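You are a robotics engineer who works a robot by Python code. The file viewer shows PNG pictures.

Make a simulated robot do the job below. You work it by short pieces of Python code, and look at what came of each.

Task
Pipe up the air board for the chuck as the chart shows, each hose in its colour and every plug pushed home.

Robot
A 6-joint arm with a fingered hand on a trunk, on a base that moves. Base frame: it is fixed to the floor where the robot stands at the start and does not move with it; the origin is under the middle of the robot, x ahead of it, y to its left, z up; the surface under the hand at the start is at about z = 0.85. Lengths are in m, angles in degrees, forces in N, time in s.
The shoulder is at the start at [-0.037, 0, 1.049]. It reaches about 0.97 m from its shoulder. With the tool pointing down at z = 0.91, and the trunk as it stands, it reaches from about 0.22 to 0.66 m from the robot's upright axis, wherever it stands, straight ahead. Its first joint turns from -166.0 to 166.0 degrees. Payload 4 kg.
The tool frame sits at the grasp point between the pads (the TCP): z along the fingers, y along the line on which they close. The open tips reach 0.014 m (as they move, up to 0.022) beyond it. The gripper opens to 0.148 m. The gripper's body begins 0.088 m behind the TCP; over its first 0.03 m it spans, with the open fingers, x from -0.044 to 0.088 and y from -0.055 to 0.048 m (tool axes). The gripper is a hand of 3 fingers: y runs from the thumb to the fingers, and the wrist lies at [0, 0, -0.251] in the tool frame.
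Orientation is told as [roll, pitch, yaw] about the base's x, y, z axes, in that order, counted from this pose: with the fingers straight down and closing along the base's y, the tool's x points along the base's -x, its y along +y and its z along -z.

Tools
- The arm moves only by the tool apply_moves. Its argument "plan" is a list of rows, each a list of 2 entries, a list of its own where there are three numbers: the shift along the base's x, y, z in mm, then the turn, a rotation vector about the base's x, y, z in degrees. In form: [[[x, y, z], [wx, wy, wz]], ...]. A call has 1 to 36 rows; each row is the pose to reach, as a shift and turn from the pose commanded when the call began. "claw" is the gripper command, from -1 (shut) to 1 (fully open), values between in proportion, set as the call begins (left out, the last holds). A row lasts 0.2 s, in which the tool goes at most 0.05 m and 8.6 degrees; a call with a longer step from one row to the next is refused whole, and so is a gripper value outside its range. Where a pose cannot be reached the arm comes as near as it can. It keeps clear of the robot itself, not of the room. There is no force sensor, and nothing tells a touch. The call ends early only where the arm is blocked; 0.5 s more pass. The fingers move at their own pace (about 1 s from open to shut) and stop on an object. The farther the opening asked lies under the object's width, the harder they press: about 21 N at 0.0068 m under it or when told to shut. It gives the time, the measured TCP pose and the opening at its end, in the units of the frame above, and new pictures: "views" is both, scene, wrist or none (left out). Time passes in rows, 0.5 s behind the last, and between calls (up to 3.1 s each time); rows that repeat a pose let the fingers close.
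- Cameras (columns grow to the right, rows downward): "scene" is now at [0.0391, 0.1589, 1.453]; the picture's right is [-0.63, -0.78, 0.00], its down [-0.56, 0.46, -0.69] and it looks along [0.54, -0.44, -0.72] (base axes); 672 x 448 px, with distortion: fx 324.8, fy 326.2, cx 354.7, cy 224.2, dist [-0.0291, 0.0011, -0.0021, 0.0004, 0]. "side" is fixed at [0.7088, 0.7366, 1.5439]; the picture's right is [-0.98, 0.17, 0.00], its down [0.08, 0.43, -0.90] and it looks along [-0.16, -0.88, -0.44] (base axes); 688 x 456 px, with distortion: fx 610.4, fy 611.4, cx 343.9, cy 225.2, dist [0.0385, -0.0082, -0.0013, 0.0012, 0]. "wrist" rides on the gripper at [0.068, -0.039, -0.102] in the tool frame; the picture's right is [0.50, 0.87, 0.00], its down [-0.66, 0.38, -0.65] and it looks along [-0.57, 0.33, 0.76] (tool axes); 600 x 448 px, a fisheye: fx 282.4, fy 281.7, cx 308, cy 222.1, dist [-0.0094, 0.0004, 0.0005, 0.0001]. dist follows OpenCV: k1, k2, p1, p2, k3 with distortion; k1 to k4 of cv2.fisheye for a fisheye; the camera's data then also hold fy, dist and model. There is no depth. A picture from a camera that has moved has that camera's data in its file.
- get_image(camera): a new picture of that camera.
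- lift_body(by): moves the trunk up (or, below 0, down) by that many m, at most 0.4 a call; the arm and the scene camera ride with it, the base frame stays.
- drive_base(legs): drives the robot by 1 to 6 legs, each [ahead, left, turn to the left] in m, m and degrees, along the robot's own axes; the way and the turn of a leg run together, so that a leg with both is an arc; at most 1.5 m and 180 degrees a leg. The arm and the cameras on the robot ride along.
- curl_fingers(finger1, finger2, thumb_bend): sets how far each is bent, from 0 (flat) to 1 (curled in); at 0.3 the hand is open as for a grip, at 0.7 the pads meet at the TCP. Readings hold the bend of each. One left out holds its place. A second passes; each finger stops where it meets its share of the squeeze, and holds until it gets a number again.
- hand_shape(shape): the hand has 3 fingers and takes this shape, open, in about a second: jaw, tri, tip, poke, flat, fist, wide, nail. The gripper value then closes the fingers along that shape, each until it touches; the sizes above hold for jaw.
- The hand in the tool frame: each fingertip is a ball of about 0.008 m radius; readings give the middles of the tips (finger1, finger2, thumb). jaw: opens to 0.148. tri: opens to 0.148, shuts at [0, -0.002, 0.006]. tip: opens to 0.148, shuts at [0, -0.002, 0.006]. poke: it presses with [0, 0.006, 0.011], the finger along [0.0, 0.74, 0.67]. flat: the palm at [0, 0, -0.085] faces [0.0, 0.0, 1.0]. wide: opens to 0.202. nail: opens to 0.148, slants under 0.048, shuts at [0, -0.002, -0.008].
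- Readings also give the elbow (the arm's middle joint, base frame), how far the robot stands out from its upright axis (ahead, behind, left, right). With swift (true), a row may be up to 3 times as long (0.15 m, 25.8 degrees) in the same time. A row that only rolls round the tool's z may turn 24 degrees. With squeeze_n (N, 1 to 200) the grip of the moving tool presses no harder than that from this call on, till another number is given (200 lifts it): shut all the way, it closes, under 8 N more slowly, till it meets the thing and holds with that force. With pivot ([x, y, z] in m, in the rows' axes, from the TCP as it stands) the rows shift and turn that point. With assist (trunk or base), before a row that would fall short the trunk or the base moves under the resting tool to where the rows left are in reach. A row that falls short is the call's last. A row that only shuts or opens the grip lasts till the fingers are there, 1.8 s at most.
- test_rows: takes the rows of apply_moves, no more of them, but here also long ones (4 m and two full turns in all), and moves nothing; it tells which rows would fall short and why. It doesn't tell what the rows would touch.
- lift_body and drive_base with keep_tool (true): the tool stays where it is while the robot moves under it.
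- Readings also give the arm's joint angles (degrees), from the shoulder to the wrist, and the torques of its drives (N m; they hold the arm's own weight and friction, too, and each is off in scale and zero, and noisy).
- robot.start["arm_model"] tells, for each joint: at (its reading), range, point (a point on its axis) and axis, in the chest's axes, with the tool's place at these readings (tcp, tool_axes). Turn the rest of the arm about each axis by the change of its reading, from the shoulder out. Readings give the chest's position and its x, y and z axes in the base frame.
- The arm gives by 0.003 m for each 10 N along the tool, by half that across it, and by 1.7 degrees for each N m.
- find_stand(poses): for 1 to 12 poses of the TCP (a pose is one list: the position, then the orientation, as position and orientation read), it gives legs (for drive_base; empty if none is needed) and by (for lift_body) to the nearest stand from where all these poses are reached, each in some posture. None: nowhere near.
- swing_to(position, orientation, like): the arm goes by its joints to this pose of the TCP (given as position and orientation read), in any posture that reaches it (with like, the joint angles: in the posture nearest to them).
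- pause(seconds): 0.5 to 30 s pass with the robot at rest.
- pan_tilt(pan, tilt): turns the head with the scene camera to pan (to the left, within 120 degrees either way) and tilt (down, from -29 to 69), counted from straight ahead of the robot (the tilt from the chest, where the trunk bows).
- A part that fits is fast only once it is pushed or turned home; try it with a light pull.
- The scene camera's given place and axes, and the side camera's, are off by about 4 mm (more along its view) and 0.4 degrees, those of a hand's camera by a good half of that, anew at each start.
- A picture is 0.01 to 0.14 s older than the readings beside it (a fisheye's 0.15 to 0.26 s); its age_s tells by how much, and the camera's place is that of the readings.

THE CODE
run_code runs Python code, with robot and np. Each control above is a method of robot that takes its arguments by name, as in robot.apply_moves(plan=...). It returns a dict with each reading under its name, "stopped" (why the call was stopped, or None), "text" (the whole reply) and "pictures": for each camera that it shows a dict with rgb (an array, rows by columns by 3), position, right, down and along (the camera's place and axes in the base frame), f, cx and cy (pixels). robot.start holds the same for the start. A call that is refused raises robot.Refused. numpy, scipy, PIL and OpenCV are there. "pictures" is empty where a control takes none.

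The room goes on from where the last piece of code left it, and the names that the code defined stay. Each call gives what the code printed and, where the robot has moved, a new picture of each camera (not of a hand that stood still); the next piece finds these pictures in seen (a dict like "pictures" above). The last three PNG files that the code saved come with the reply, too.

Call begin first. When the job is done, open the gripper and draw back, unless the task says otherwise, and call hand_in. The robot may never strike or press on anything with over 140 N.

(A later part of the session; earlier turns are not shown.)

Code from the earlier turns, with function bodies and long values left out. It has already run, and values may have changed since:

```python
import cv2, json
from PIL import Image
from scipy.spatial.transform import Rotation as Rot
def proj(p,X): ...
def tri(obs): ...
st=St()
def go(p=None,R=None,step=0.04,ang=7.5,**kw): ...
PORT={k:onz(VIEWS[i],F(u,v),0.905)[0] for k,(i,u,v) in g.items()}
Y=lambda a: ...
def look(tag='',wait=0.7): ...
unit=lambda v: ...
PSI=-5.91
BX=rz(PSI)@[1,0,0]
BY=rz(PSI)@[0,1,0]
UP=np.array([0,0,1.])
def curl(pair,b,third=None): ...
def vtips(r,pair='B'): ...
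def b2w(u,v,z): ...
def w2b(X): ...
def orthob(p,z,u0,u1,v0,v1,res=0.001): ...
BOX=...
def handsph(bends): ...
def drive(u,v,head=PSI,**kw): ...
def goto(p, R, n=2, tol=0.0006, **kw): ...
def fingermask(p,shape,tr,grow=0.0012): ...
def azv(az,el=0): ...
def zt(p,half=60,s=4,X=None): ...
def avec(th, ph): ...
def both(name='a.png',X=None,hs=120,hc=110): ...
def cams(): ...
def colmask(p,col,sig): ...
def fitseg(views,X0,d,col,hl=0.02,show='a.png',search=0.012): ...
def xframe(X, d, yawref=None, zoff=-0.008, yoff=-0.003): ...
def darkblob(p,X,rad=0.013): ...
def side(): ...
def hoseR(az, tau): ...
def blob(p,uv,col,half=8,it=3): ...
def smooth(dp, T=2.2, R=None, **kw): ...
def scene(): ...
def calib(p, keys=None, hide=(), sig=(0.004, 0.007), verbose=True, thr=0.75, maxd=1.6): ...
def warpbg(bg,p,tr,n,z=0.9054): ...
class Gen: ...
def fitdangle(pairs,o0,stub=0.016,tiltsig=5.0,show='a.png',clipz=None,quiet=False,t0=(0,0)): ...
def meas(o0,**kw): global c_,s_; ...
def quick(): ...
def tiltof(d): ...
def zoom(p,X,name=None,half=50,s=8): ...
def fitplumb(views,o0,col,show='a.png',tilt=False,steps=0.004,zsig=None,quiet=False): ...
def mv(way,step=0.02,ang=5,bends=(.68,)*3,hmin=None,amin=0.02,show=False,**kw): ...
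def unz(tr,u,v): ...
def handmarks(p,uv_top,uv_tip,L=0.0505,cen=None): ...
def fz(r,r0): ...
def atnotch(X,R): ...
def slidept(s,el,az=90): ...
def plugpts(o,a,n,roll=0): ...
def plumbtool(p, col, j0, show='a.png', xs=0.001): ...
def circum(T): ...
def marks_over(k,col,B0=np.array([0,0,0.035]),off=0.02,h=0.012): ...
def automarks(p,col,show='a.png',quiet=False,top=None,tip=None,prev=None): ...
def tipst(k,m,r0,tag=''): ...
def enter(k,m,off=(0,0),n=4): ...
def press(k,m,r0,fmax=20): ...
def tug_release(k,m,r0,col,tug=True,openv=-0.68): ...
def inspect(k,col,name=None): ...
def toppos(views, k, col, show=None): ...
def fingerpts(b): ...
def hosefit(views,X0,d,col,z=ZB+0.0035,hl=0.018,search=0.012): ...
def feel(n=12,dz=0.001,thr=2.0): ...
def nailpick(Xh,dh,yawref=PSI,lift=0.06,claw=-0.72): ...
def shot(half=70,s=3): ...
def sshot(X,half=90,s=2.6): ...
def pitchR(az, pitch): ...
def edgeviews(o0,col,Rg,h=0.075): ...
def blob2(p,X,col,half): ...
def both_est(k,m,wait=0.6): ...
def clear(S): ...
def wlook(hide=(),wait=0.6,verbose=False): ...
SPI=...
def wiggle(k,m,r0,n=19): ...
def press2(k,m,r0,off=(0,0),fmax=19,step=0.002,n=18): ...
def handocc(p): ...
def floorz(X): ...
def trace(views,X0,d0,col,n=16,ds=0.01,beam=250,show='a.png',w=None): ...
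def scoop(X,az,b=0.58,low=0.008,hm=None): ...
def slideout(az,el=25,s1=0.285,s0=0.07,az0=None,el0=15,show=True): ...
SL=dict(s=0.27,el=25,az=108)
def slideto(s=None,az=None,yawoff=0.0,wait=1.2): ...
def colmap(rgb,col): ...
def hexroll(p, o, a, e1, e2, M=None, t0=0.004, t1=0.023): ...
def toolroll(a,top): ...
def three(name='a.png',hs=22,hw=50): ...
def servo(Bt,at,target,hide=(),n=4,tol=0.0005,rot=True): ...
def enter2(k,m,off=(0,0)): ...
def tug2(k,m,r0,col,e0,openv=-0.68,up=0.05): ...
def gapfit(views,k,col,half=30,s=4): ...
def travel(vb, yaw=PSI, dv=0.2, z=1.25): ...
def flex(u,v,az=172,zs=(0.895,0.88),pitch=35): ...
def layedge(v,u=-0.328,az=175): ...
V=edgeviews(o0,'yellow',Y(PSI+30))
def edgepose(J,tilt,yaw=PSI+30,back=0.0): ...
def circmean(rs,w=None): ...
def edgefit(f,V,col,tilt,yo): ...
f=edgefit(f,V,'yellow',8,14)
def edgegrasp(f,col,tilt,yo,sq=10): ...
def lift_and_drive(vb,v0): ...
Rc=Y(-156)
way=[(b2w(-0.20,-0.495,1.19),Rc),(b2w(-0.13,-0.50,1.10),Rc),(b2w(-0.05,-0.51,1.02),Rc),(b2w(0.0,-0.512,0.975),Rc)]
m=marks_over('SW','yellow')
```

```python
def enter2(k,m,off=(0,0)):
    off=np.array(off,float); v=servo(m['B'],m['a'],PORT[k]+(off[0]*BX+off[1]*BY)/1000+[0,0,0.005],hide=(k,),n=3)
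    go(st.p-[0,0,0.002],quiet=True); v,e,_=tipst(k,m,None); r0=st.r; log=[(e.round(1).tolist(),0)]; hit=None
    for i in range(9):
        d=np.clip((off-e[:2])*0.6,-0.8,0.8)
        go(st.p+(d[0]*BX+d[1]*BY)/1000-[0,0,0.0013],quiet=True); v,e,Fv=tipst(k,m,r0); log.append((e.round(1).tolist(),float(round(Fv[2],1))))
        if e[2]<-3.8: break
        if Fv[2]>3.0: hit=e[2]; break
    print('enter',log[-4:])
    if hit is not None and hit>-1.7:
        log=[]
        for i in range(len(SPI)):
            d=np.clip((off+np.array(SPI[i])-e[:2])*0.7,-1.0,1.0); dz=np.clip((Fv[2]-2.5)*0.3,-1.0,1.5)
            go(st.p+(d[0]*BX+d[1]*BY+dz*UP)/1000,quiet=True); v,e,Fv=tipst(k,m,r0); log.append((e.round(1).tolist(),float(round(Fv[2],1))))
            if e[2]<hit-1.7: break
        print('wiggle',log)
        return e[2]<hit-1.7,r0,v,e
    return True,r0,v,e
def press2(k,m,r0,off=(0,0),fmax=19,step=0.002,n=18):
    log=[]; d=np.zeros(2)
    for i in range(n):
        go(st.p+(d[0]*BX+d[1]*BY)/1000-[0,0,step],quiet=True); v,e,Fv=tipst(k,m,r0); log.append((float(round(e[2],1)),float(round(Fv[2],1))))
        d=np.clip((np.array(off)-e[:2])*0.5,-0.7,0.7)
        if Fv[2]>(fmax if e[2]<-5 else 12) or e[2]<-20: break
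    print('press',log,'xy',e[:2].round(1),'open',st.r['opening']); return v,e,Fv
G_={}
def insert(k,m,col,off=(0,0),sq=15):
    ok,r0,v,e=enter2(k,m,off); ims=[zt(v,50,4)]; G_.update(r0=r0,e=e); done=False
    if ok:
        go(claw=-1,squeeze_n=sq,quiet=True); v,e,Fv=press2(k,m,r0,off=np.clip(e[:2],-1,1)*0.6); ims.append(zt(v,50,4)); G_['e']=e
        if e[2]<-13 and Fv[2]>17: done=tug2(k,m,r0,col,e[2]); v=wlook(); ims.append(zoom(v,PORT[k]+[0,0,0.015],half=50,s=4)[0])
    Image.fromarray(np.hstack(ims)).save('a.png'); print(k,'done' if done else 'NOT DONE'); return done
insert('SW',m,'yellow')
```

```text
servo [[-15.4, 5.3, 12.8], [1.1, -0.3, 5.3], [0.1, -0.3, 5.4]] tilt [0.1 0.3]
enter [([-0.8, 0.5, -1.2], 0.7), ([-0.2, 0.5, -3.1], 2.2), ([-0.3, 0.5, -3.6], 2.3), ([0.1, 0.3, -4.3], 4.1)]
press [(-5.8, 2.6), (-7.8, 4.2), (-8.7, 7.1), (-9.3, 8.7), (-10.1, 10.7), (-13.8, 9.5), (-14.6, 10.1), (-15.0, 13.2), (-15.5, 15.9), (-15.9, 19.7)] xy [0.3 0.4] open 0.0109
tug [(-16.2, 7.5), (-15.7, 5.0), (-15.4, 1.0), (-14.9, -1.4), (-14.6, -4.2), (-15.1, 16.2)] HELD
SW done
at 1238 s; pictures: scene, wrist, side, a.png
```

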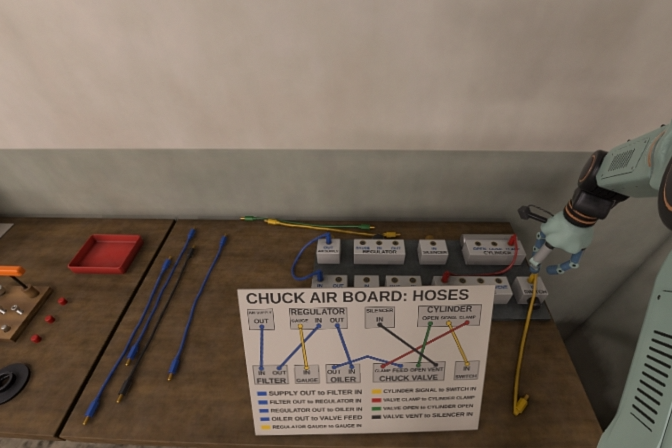

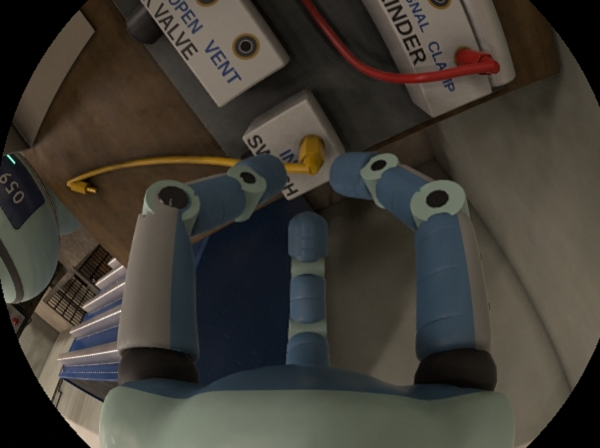

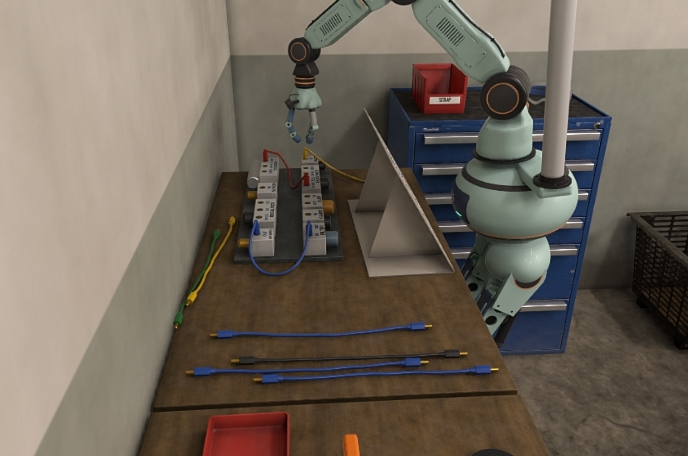

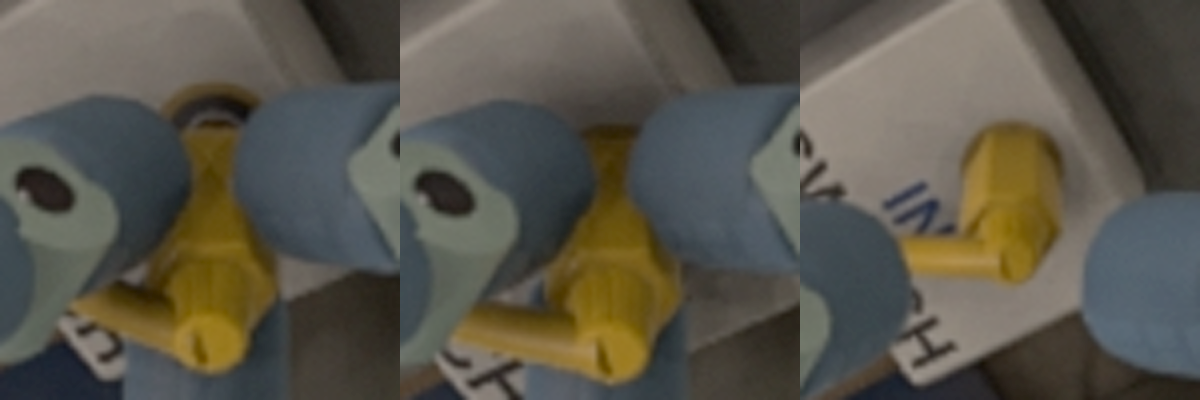

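```python
def survey(k,az,col,n=14,h=0.085):
    curl('A',0.5,0.0); Rs=Y(az+90+PSI); d=azv(az+PSI); lat=np.cross(UP,d); Vs=[]
    for P_ in (PORT[k]+0.045*d+[0,0,h]+0.0*lat,PORT[k]+0.06*d+[0,0,h-0.005]+0.04*lat):
        mv([(P_,Rs)],bends=(.5,.5,.3),step=0.025,ang=7); v=wlook(); v['bend']=st.r['bend']; Vs.append(v)
    Vs+= [side(),calib(scene(),sig=(0.005,0.01),thr=0.6,verbose=False)]
    return trace(Vs,PORT[k]+[0,0,0.0335],azv(az+PSI,-25),col,n=n)
def scoopopts(C_,b=0.58,low=0.006,idx=range(2,11)):
    for i in idx:
        d=C_[i+1]-C_[i-1]; az=np.degrees(np.arctan2(d@BY,d@BX)); Rs=Y(az+90+PSI); p_=atnotch(C_[i]-[0,0,low],Rs); out={}
        for bb in (b,0.7):
            H=handsph((bb,bb,0.3))
            for k_,v_ in clear(np.c_[H[:,:3]@Rs.T+p_,H[:,3]]).items(): out[k_]=min(out.get(k_,9),v_)
        print(i,(w2b(C_[i])*1000).round(),'az %.0f'%az,{k_:round(v_*1000) for k_,v_ in out.items() if v_<0.03})
C_=survey('SW',180,'yellow'); scoopopts(C_)
```

```text
trace [(0, -512, 939), (-15, -506, 927), (-31, -506, 915), (-47, -501, 904), (-64, -494, 896), (-79, -488, 884), (-94, -481, 874), (-112, -473, 869)] score 0.82
2 [ -15. -506.  927.] az 176 {'blocks': -3, 'plugs': 1}
3 [ -22. -506.  920.] az 178 {'blocks': -9, 'plugs': 7}
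4 [ -31. -506.  915.] az 173 {'blocks': -14, 'plugs': 15}
5 [ -39. -504.  910.] az 163 {'blocks': -11, 'plugs': 21}
6 [ -47. -501.  904.] az 159 {'blocks': -17, 'plugs': 27}
7 [ -55. -498.  900.] az 159 {'blocks': -21, 'bench': 26}
8 [ -64. -494.  896.] az 156 {'blocks': -17, 'bench': 22}
9 [ -71. -491.  890.] az 158 {'blocks': -23, 'bench': 16}
10 [ -79. -488.  884.] az 159 {'blocks': -22, 'bench': 10}
at 1244 s; pictures: scene, wrist, side, a.png
```

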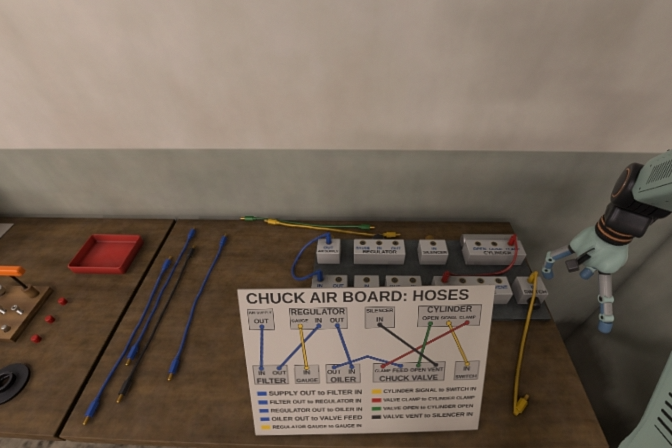

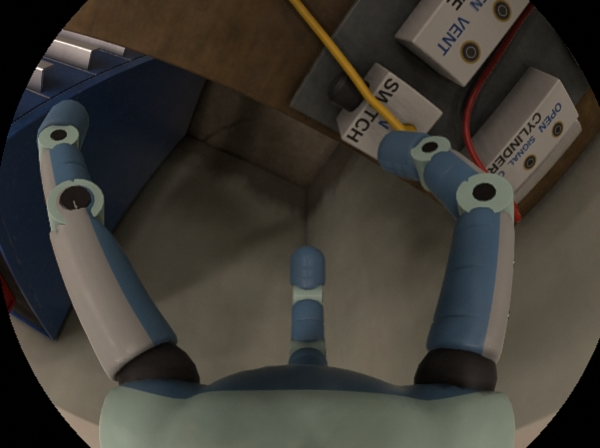

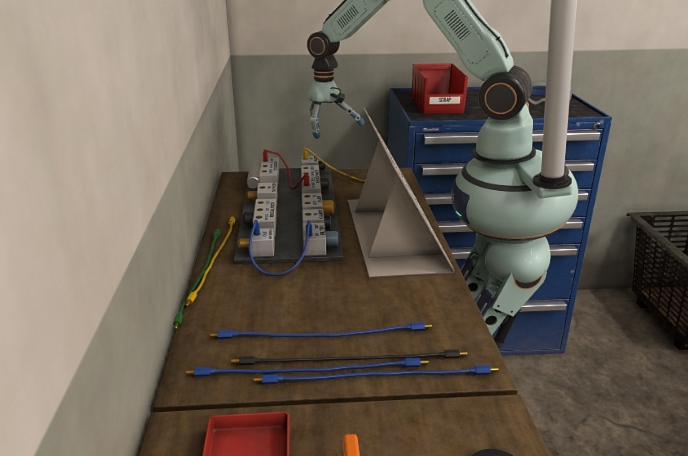

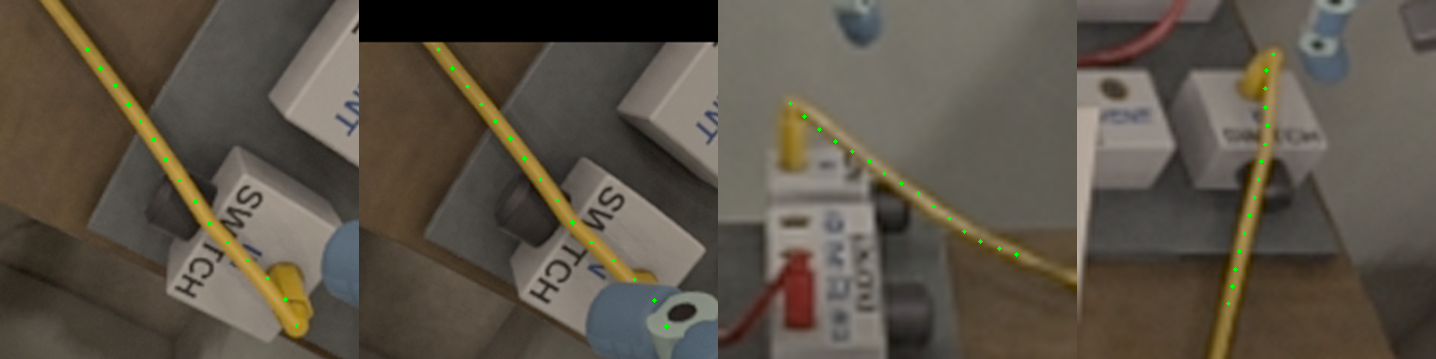

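```python
mv([(b2w(-0.07,-0.50,0.97),Y(160+90+PSI))],bends=(.5,.5,.3),step=0.025,ang=7); a1=wlook(); a1['bend']=st.r['bend']; s_=side()
im=orthob(a1,0.884,-0.12,0.02,-0.56,-0.42,res=0.0003)
# side view rectified on the plane v=-0.512
us=np.arange(0.02,-0.12,-0.0003); zs=np.arange(0.96,0.82,-0.0003); Zg,Ug=np.meshgrid(zs,us,indexing='ij'); X=b2w(0,-0.505,0)+Ug[...,None]*BX+Zg[...,None]*UP
uv=proj(s_,X.reshape(-1,3)).astype(np.float32); i2=cv2.remap(s_['rgb'],uv[:,0].reshape(Ug.shape),uv[:,1].reshape(Ug.shape),cv2.INTER_CUBIC); i2=(255*(i2/255.)**0.7).astype(np.uint8)
for z in np.arange(0.84,0.95,0.02): y=int((0.96-z)/0.0003); cv2.line(i2,(0,y),(10,y),(0,255,255),1); cv2.putText(i2,'%d'%round(z*1000),(12,y+4),0,0.4,(0,255,255),1)
for u in np.arange(-0.1,0.01,0.02): x=int((0.02-u)/0.0003); cv2.line(i2,(x,0),(x,10),(0,255,255),1); cv2.putText(i2,'%d'%round(u*1000),(x-10,24),0,0.4,(0,255,255),1)
Image.fromarray(np.hstack([im[:466,:466],i2[:466,:466]])).save('a.png')
```

```text
at 1245 s; pictures: scene, wrist, side, a.png
```

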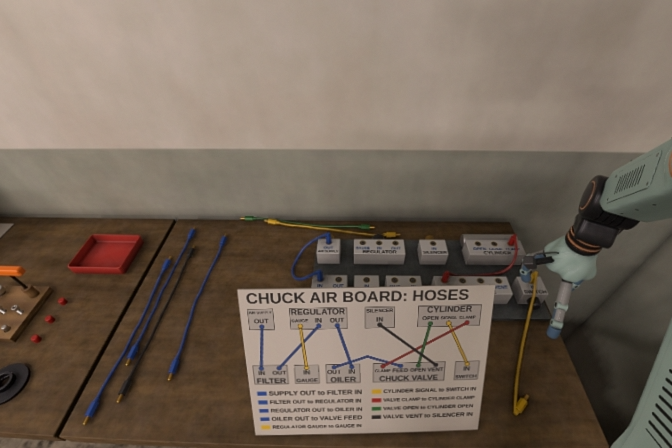

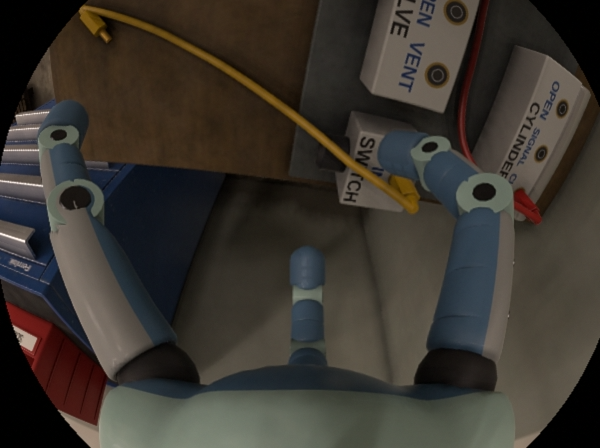

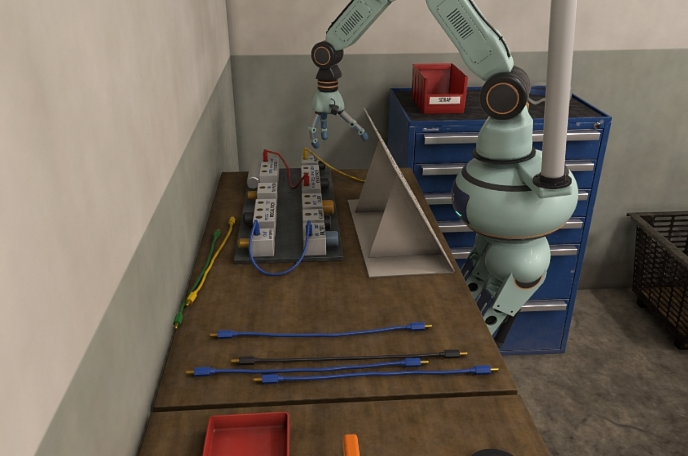

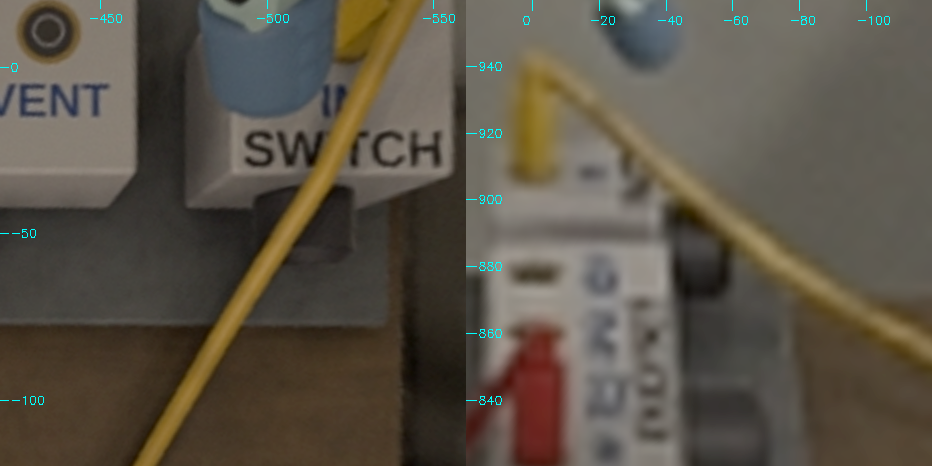

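```python
BOX[10]=(np.array([-0.068,-0.395,0.85]),np.array([-0.037,0.0,0.897])); BOX.append((np.array([-0.059,-0.527,0.85]),np.array([-0.037,-0.496,0.897])))
BOX[9]=(np.array([-0.08,-0.555,0.85]),np.array([0.175,0.03,0.86]))
curl('A',0.6,0.0)
Rs,im=scoop(b2w(-0.078,-0.488,0.8865),171,b=0.6,low=0.005); Image.fromarray(im).save('a.png')
```

```text
end [ 24.  36.   0. 109.   5.  30. -18.] e 0.0000 marg [140.  82.  37. 159.  83. 154.] min|J6| 30 jump 3 arm {} hand {'blocks': 1, 'bench': 14}
[[7.9, 3.4, 7.5], [-13.9, 8.8, 8.4], [0.6, -111.5, -14.5]]
at 1254 s; pictures: scene, wrist, side, a.png
```

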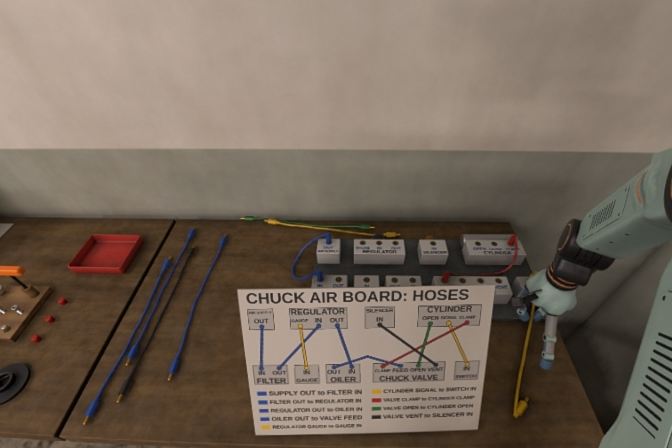

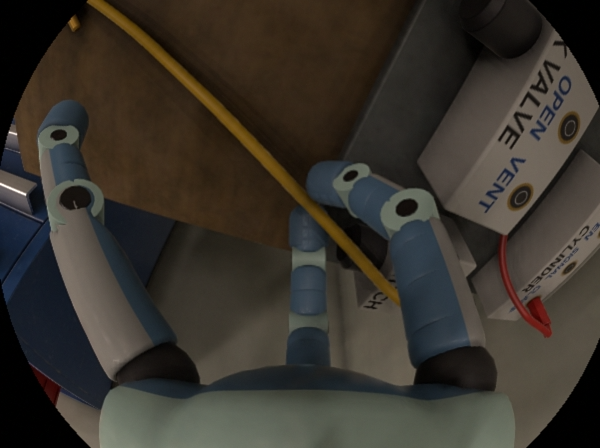

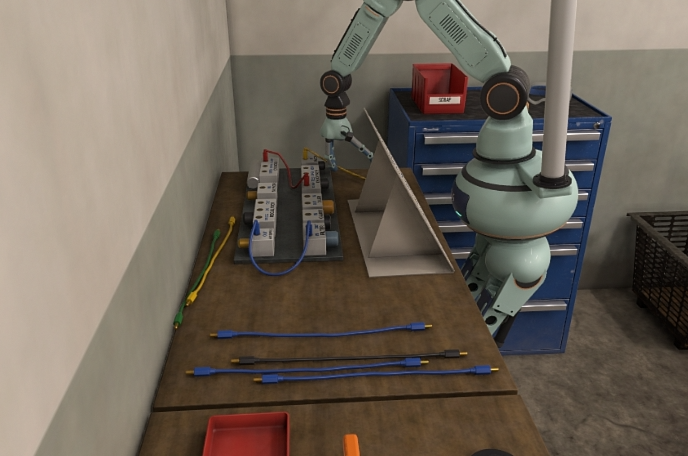

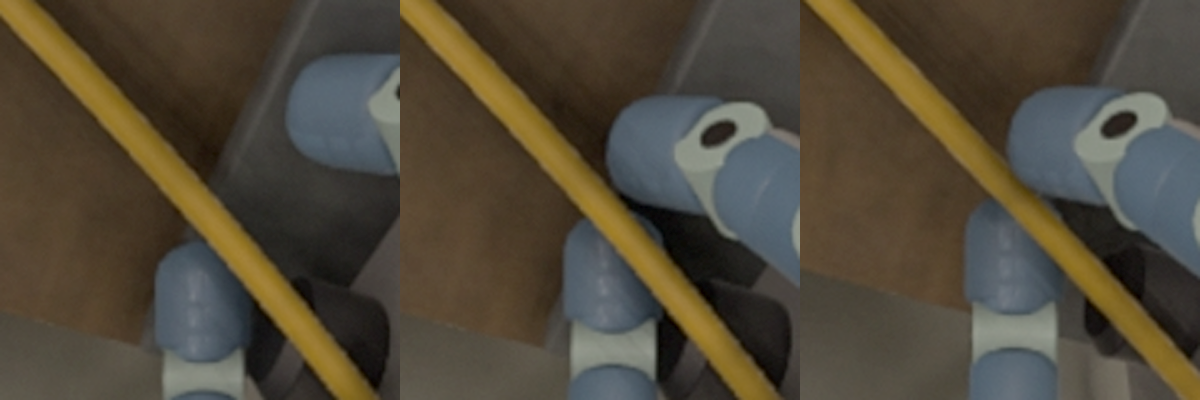

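```python
curl('A',0.71); a=look(wait=0.5); print(vtips(st.r,'A').tolist()); ims=[zt(a,60,3.3,X=st.p)]
go(st.p+[0,0,0.025],step=0.008,quiet=True); a=look(wait=0.5); print(vtips(st.r,'A').tolist()); ims.append(zt(a,60,3.3,X=st.p))
Image.fromarray(np.hstack(ims)).save('a.png')
```

```text
[[8.0, 2.2, 5.8], [-10.0, 5.7, 6.4], [0.6, -111.5, -14.5]]
[[7.6, 0.9, 5.2], [-8.5, 4.0, 5.6], [0.6, -111.5, -14.5]]
at 1257 s; pictures: scene, wrist, side, a.png
```

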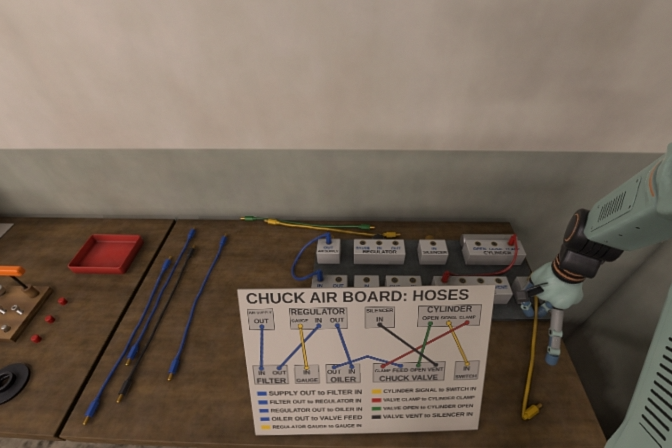

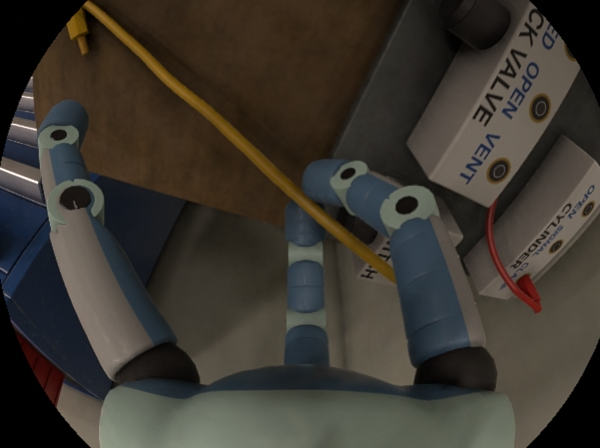

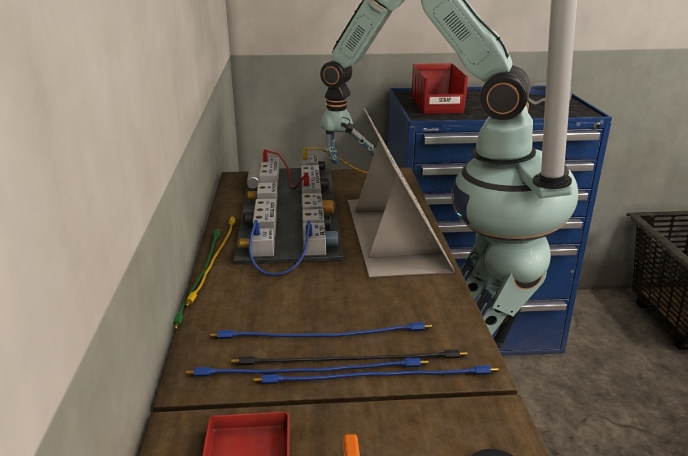

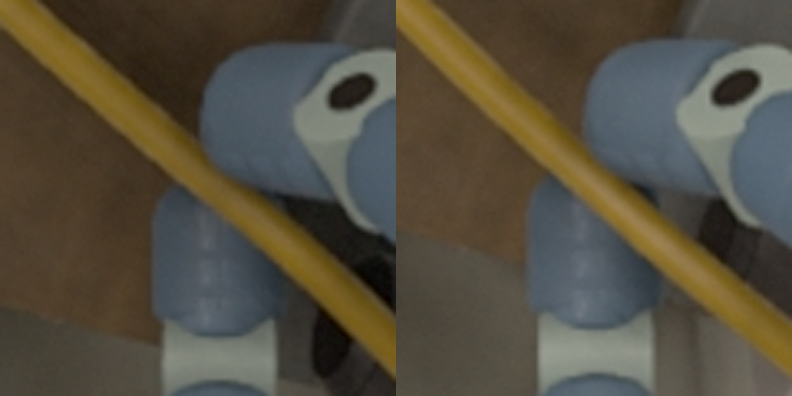

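```python
J1=PORT['SW']+[0,0,0.0345]
curl('A',None,0.35)
Rs=slideout(192,25,0.282,s0=0.095,az0=172,el0=5); SL.update(s=0.282,el=25,az=192)
def dangle(col,t=None,wait=1.5,n=2):
    ims=[]; t=[0,-0.03,-0.018] if t is None else t
    for i in range(n):
        a=look(wait=wait if i==0 else 1.0); t,im=plumbtool(a,col,t,show=None); ro=toolroll(a,t); print('  flats at',ro[0],'q %.2f'%ro[1]); ims.append(im)
    Image.fromarray(np.hstack(ims)).save('a.png'); return t,ro[0]
t1,ro=dangle('yellow')
```

```text
end [ 48.   6.   0. 124.   6.  47. -63.] e 0.0000 marg [116.  90.  23. 158.  68. 109.] min|J6| 37 jump 6 arm {} hand {}
top in tool [  0.5 -36.7 -13.6] roll 39 score 1508
  flats at 22 q 0.21
top in tool [  1.6 -35.9 -15.7] roll 36 score 1594
  flats at 26 q 0.17
at 1269 s; pictures: scene, wrist, side, a.png
```

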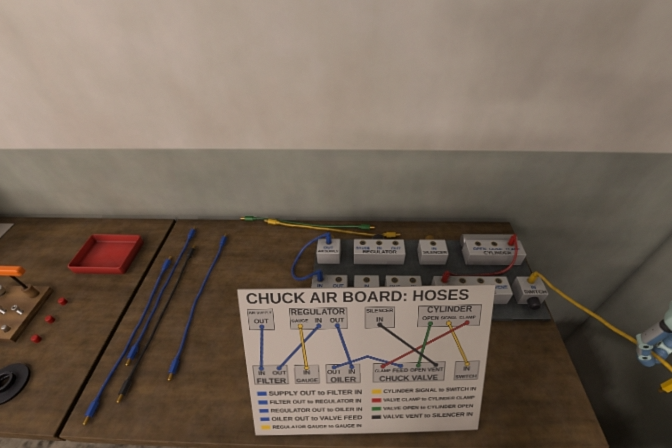

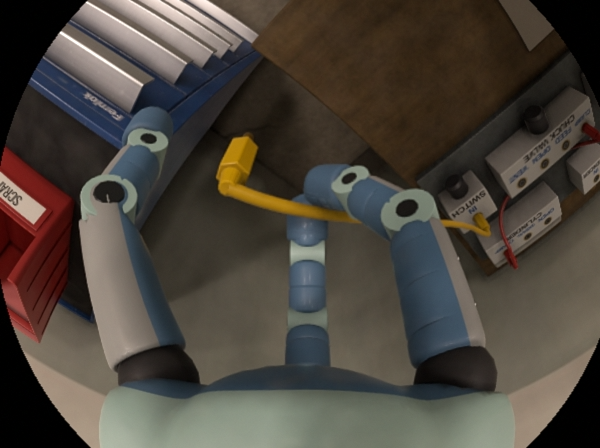

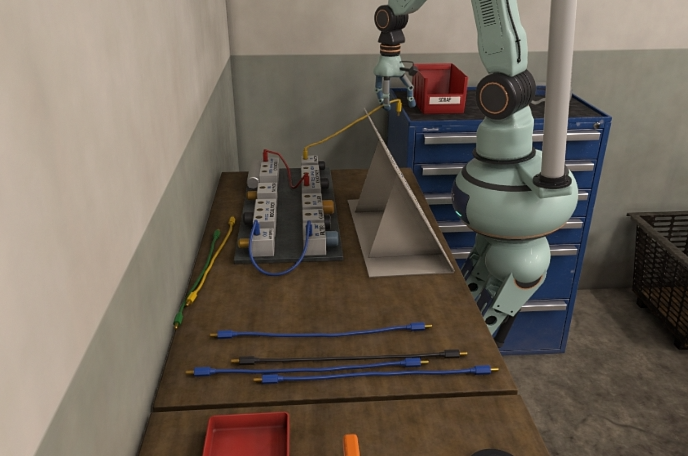

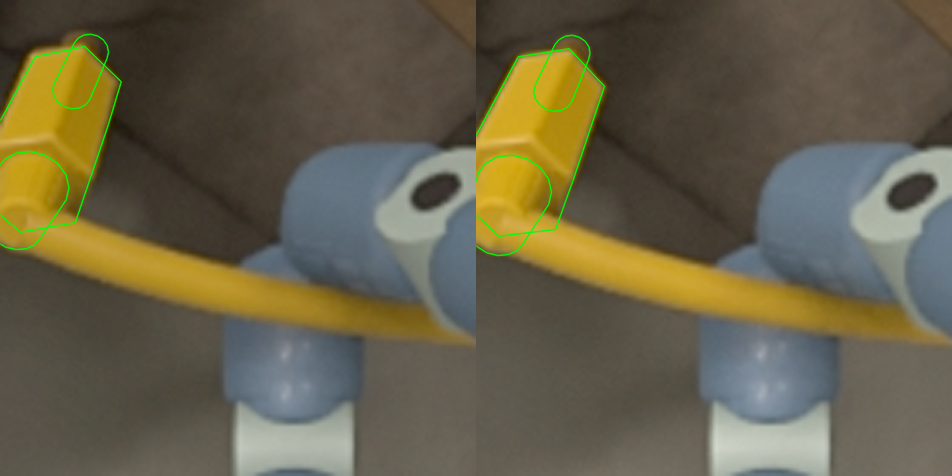

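```python
curl('A',None,0.45)
a=slideto(0.298,wait=0.5); t1,ro=dangle('yellow',t1+[0,0.015,0])
```

```text
top in tool [  0.9 -18.5 -13.2] roll 29 score 1530
  flats at 28 q 0.29
top in tool [  1.1 -17.2 -13.5] roll 32 score 1543
  flats at 26 q 0.22
at 1276 s; pictures: scene, wrist, side, a.png
```

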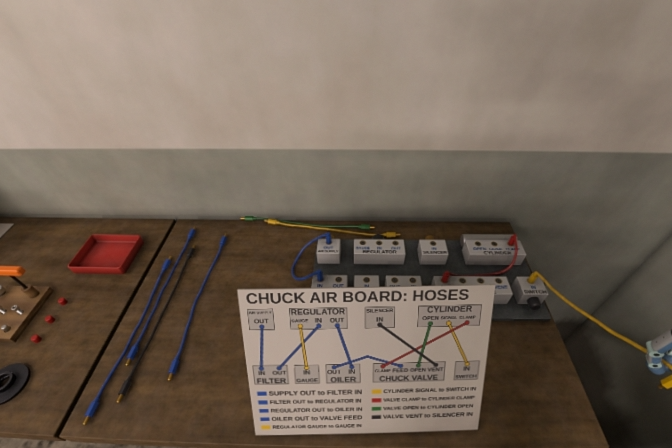

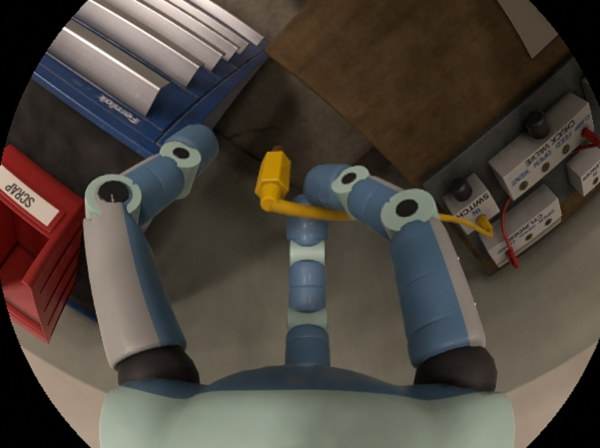

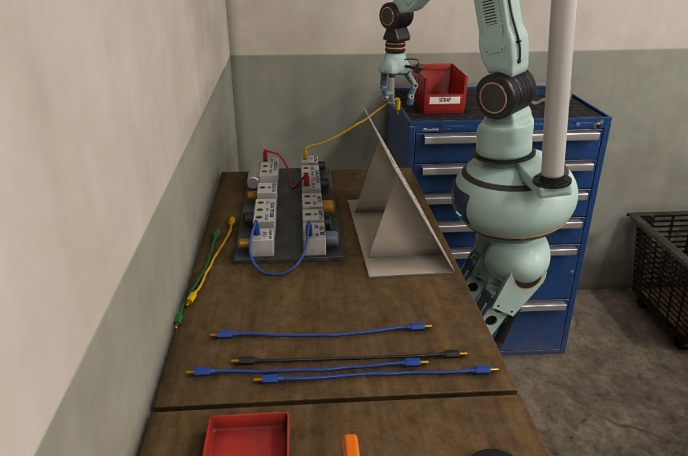

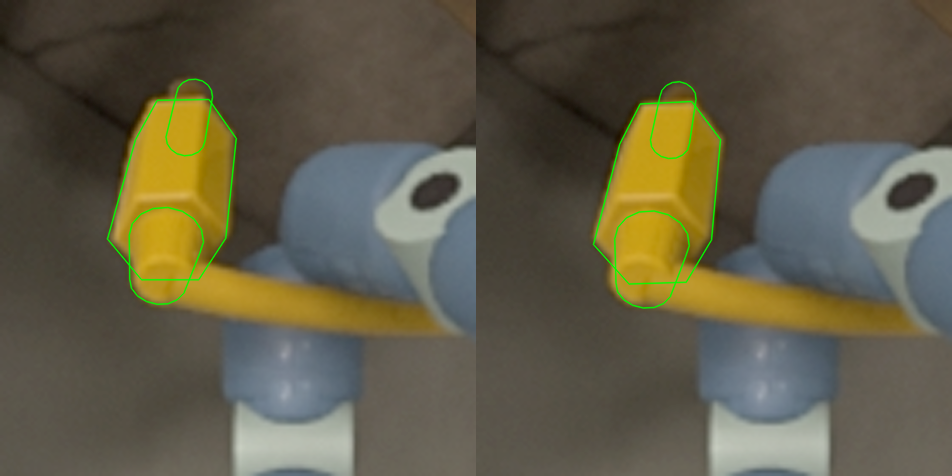

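```python
def finalgrip(col,t,yawoff=0):
    curl('A',None,0.57)
    a=slideto(SL['s']+max(0,-0.0112-t[1])*0.95,yawoff=yawoff,wait=1.0); t,i0=plumbtool(a,col,[t[0],-0.011,t[2]+0.002],show=None); print(toolroll(a,t),SL)
    if t[1]<-0.0125: a=slideto(SL['s']+(-0.011-t[1]),yawoff=yawoff,wait=1.0); t,i0=plumbtool(a,col,[t[0],-0.011,t[2]],show=None)
    ims=[zt(a,50,4)]
    if not(-0.0135<t[1]<-0.007): Image.fromarray(ims[0]).save('a.png'); print('not in place'); return None
    curl('A',None,0.70); a=look(wait=0.5); ims.append(zt(a,50,4)); print(vtips(st.r,'A').tolist())
    slideto(SL['s']-0.018,yawoff=yawoff,wait=0.5)
    go(claw=-1,squeeze_n=6,quiet=True); robot.pause(seconds=0.5); go(claw=-1,squeeze_n=10,quiet=True); a=look(wait=0.7); print(vtips(st.r,'A').tolist(),st.r['opening'])
    m=automarks(a,col,show=None); Image.fromarray(np.hstack(ims+[m['im']])).save('a.png'); return m
m=finalgrip('yellow',np.array([0.001,-0.0178,-0.0133]))
```

```text
top in tool [  1.1 -10.9 -10.9] roll 8 score 1185
(4, 0.5152433324296884) {'s': np.float64(0.30427), 'el': 25, 'az': 192}
[[7.7, 5.1, 4.7], [-5.5, 5.5, 4.5], [0.6, -16.8, 8.9]]
[[5.1, 5.4, 6.2], [-5.4, 6.7, 5.4], [-0.5, -15.7, 8.4]] 0.0024
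top [ -0.5  -5.9 -11.5] tip [-2.6 -0.5 38.2] tilt x,y [-2.3  6.1] res [-0.  -0.6 -1.9  0.2]
   px [293.4 215.9] [303.5 166.4] scores 0.75 0.49
at 1287 s; pictures: scene, wrist, side, a.png
```

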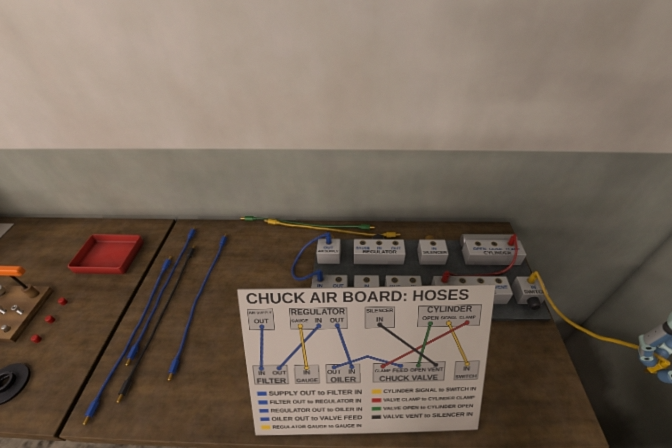

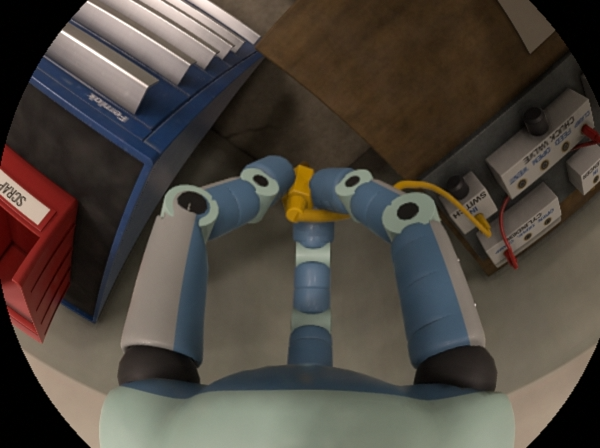

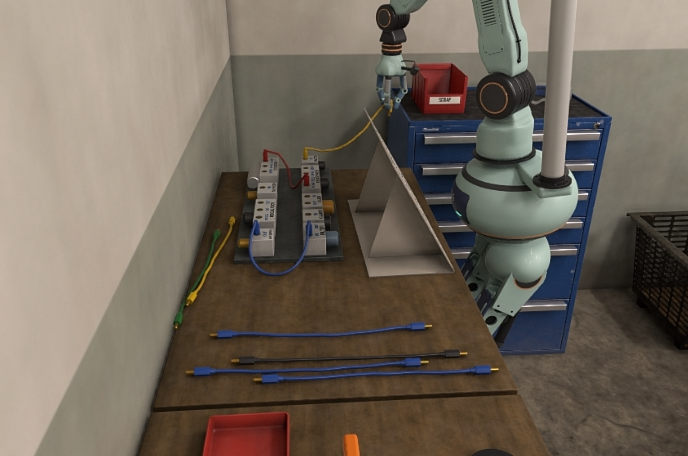

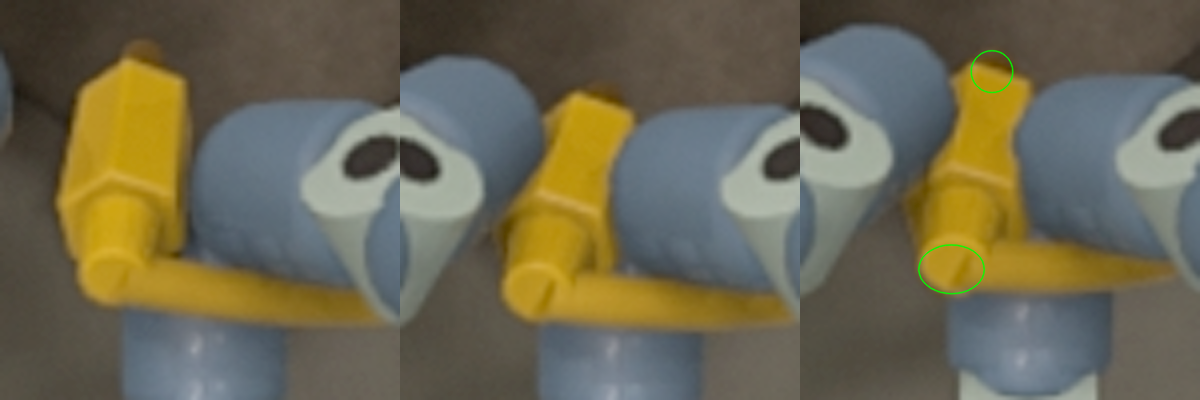

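```python
T_=lambda az:Y(az+90+PSI)   # thumb toward this bench azimuth
way=[(b2w(-0.15,-0.50,1.10),T_(175)),(b2w(-0.06,-0.45,1.14),T_(140)),(b2w(0.03,-0.43,1.14),T_(110)),(b2w(0.10,-0.445,1.10),T_(85)),(b2w(0.115,-0.457,1.03),T_(65))]
mv(way,step=0.014,ang=6,show=True); print(vtips(st.r,'A').tolist(),st.r['opening'])
mv([(b2w(0.115,-0.457,0.99),T_(62))],step=0.01)
cams_,trs=three()
```

```text
end [ 15.  46.   0.  57.   2.  71. 100.] e 0.0000 marg [120.  72.  25. 159.  37.  72.] min|J6| 49 jump 8 arm {} hand {}
[[5.1, 5.4, 6.2], [-5.4, 6.7, 5.4], [0.6, -14.8, 8.5]] 0.002
at 1298 s; pictures: scene, wrist, side, a.png
```

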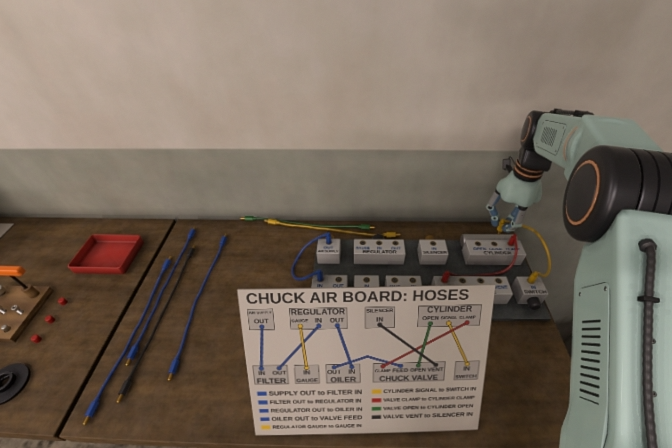

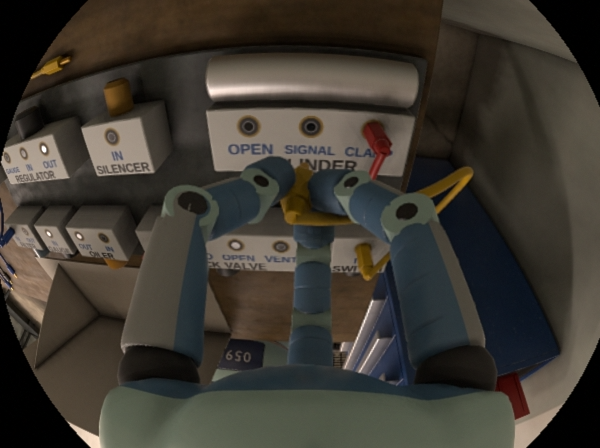

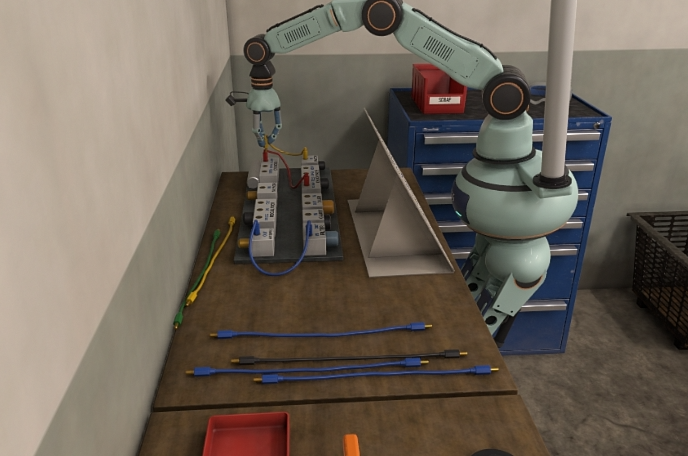

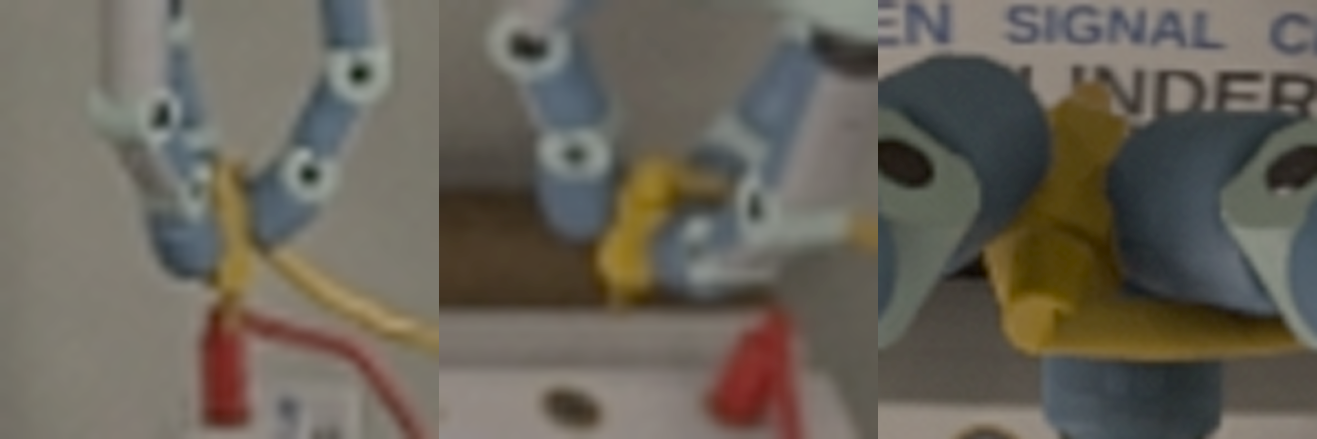

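```python
def trimarks(cams_,trs,tops,tips_,sel=(0,2)):
    a=cams_[2]; out=[]
    for pk in (tops,tips_):
        X,res=tri([(cams_[i],unz(trs[i],*pk[i])) for i in sel]); out.append((X-a['tp'])@a['tR']); print((out[-1]*1000).round(1),res)
    d=unit(out[1]-out[0]); print('len %.1f tilt'%(np.linalg.norm(out[1]-out[0])*1000),np.degrees(d[:2]).round(1)); return out
m0=automarks(cams_[2],'yellow',show=None)
zz=lambda q:((q[0]-trs[2][0]+.5)*trs[2][2]-.5,(q[1]-trs[2][1]+.5)*trs[2][2]-.5)
trimarks(cams_,trs,[(230,163),None,zz(m0['top'])],[(232,320),None,zz(m0['tip'])])
m=marks_over('CS','yellow'); cams_,trs=three(); Image.fromarray(np.hstack([m0['im'],m['im']])).save('b.png')
```

```text
top [ -0.3  -6.8 -13.2] tip [-2.7 -0.5 36.4] tilt x,y [-2.7  7.2] res [ 0.  -1.  -3.3  0.4]
   px [291.4 217.4] [303.3 168.2] scores 0.59 0.52
[ -4.3  -4.3 -10.9] [2.2, 2.2]
[-2.2 -0.9 36. ] [0.3, 0.3]
len 47.1 tilt [2.6 4.2]
top [ -0.3  -6.8 -13.4] tip [-2.6 -0.5 36.2] tilt x,y [-2.7  7.2] res [ 0.  -1.  -3.2  0.4]
   px [291.5 217.7] [303.4 168.3] scores 0.69 0.65
at 1300 s; pictures: scene, wrist, side, a.png, b.png
```

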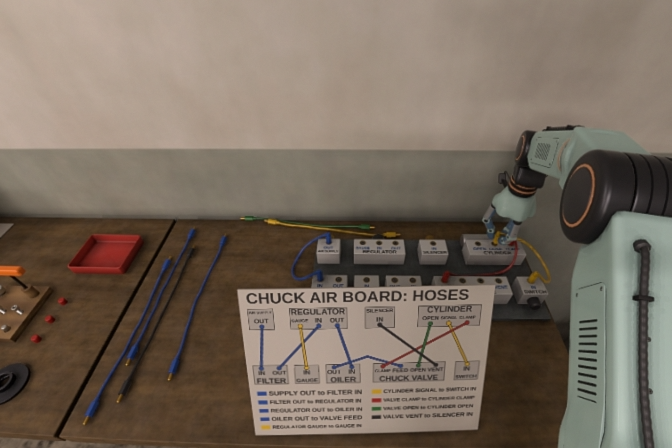

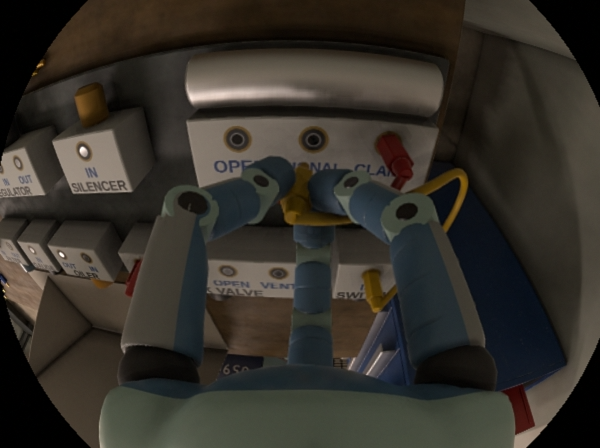

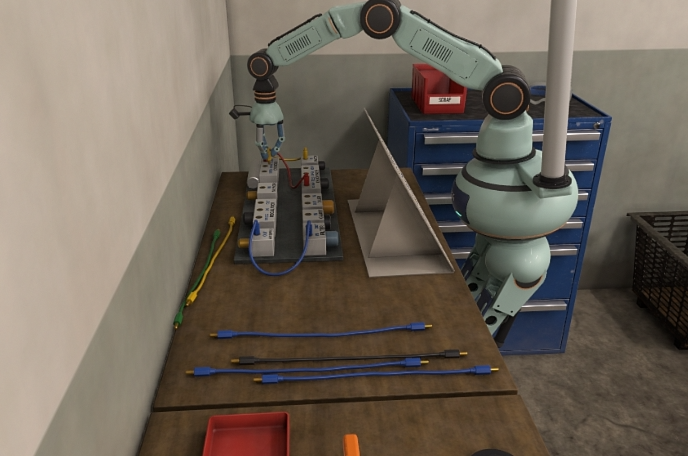

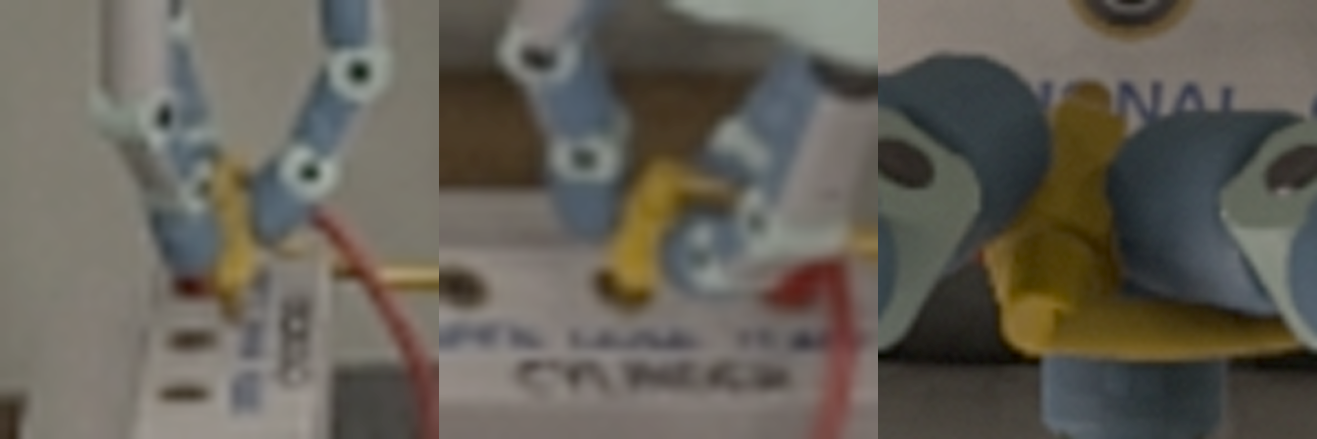

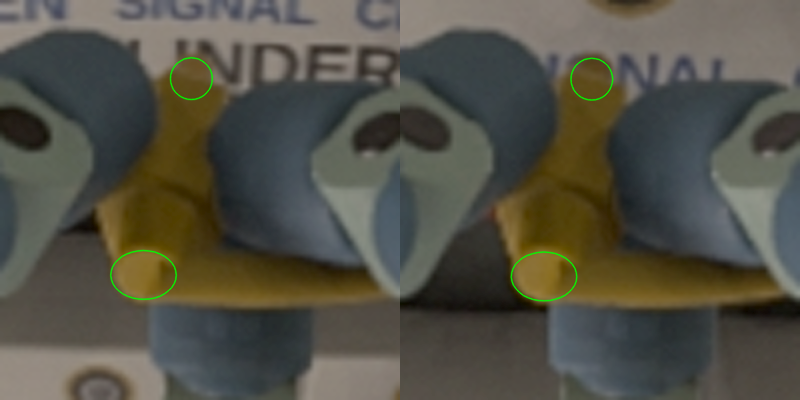

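```python
m['A']=np.array([-0.0022,-0.0063,-0.0125]); m['B']=np.array([-0.0024,-0.0007,0.0361]); m['a']=unit(m['B']-m['A']); print(np.degrees(m['a'][:2]))
insert('CS',m,'yellow')
```

```text
[-0.2342  6.5585]
servo [[-13.3, 5.1, 9.8], [-0.6, -1.3, 4.5], [0.3, -0.5, 5.5], [-0.6, 0.5, 5.4]] tilt [-0.  -0.1]
enter [([0.5, 0.1, 0.9], 0.0), ([0.1, -0.2, -0.9], 1.9), ([-0.0, -0.1, -1.2], 2.3), ([0.1, -0.1, -1.9], 4.1)]
press [(-4.6, 3.4), (-5.6, 4.3), (-6.0, 7.1), (-6.6, 8.8), (-8.5, 12.0), (-11.2, 9.9), (-12.9, 10.3), (-13.4, 14.2), (-13.3, 16.4), (-13.8, 19.8)] xy [ 0.7 -0.2] open 0.0038
tug [(-12.8, 6.8), (-12.6, 4.3), (-12.4, 2.7), (-12.2, 0.7), (-12.3, -3.2), (-13.7, 16.4)] HELD
CS done
at 1331 s; pictures: scene, wrist, side, a.png
```

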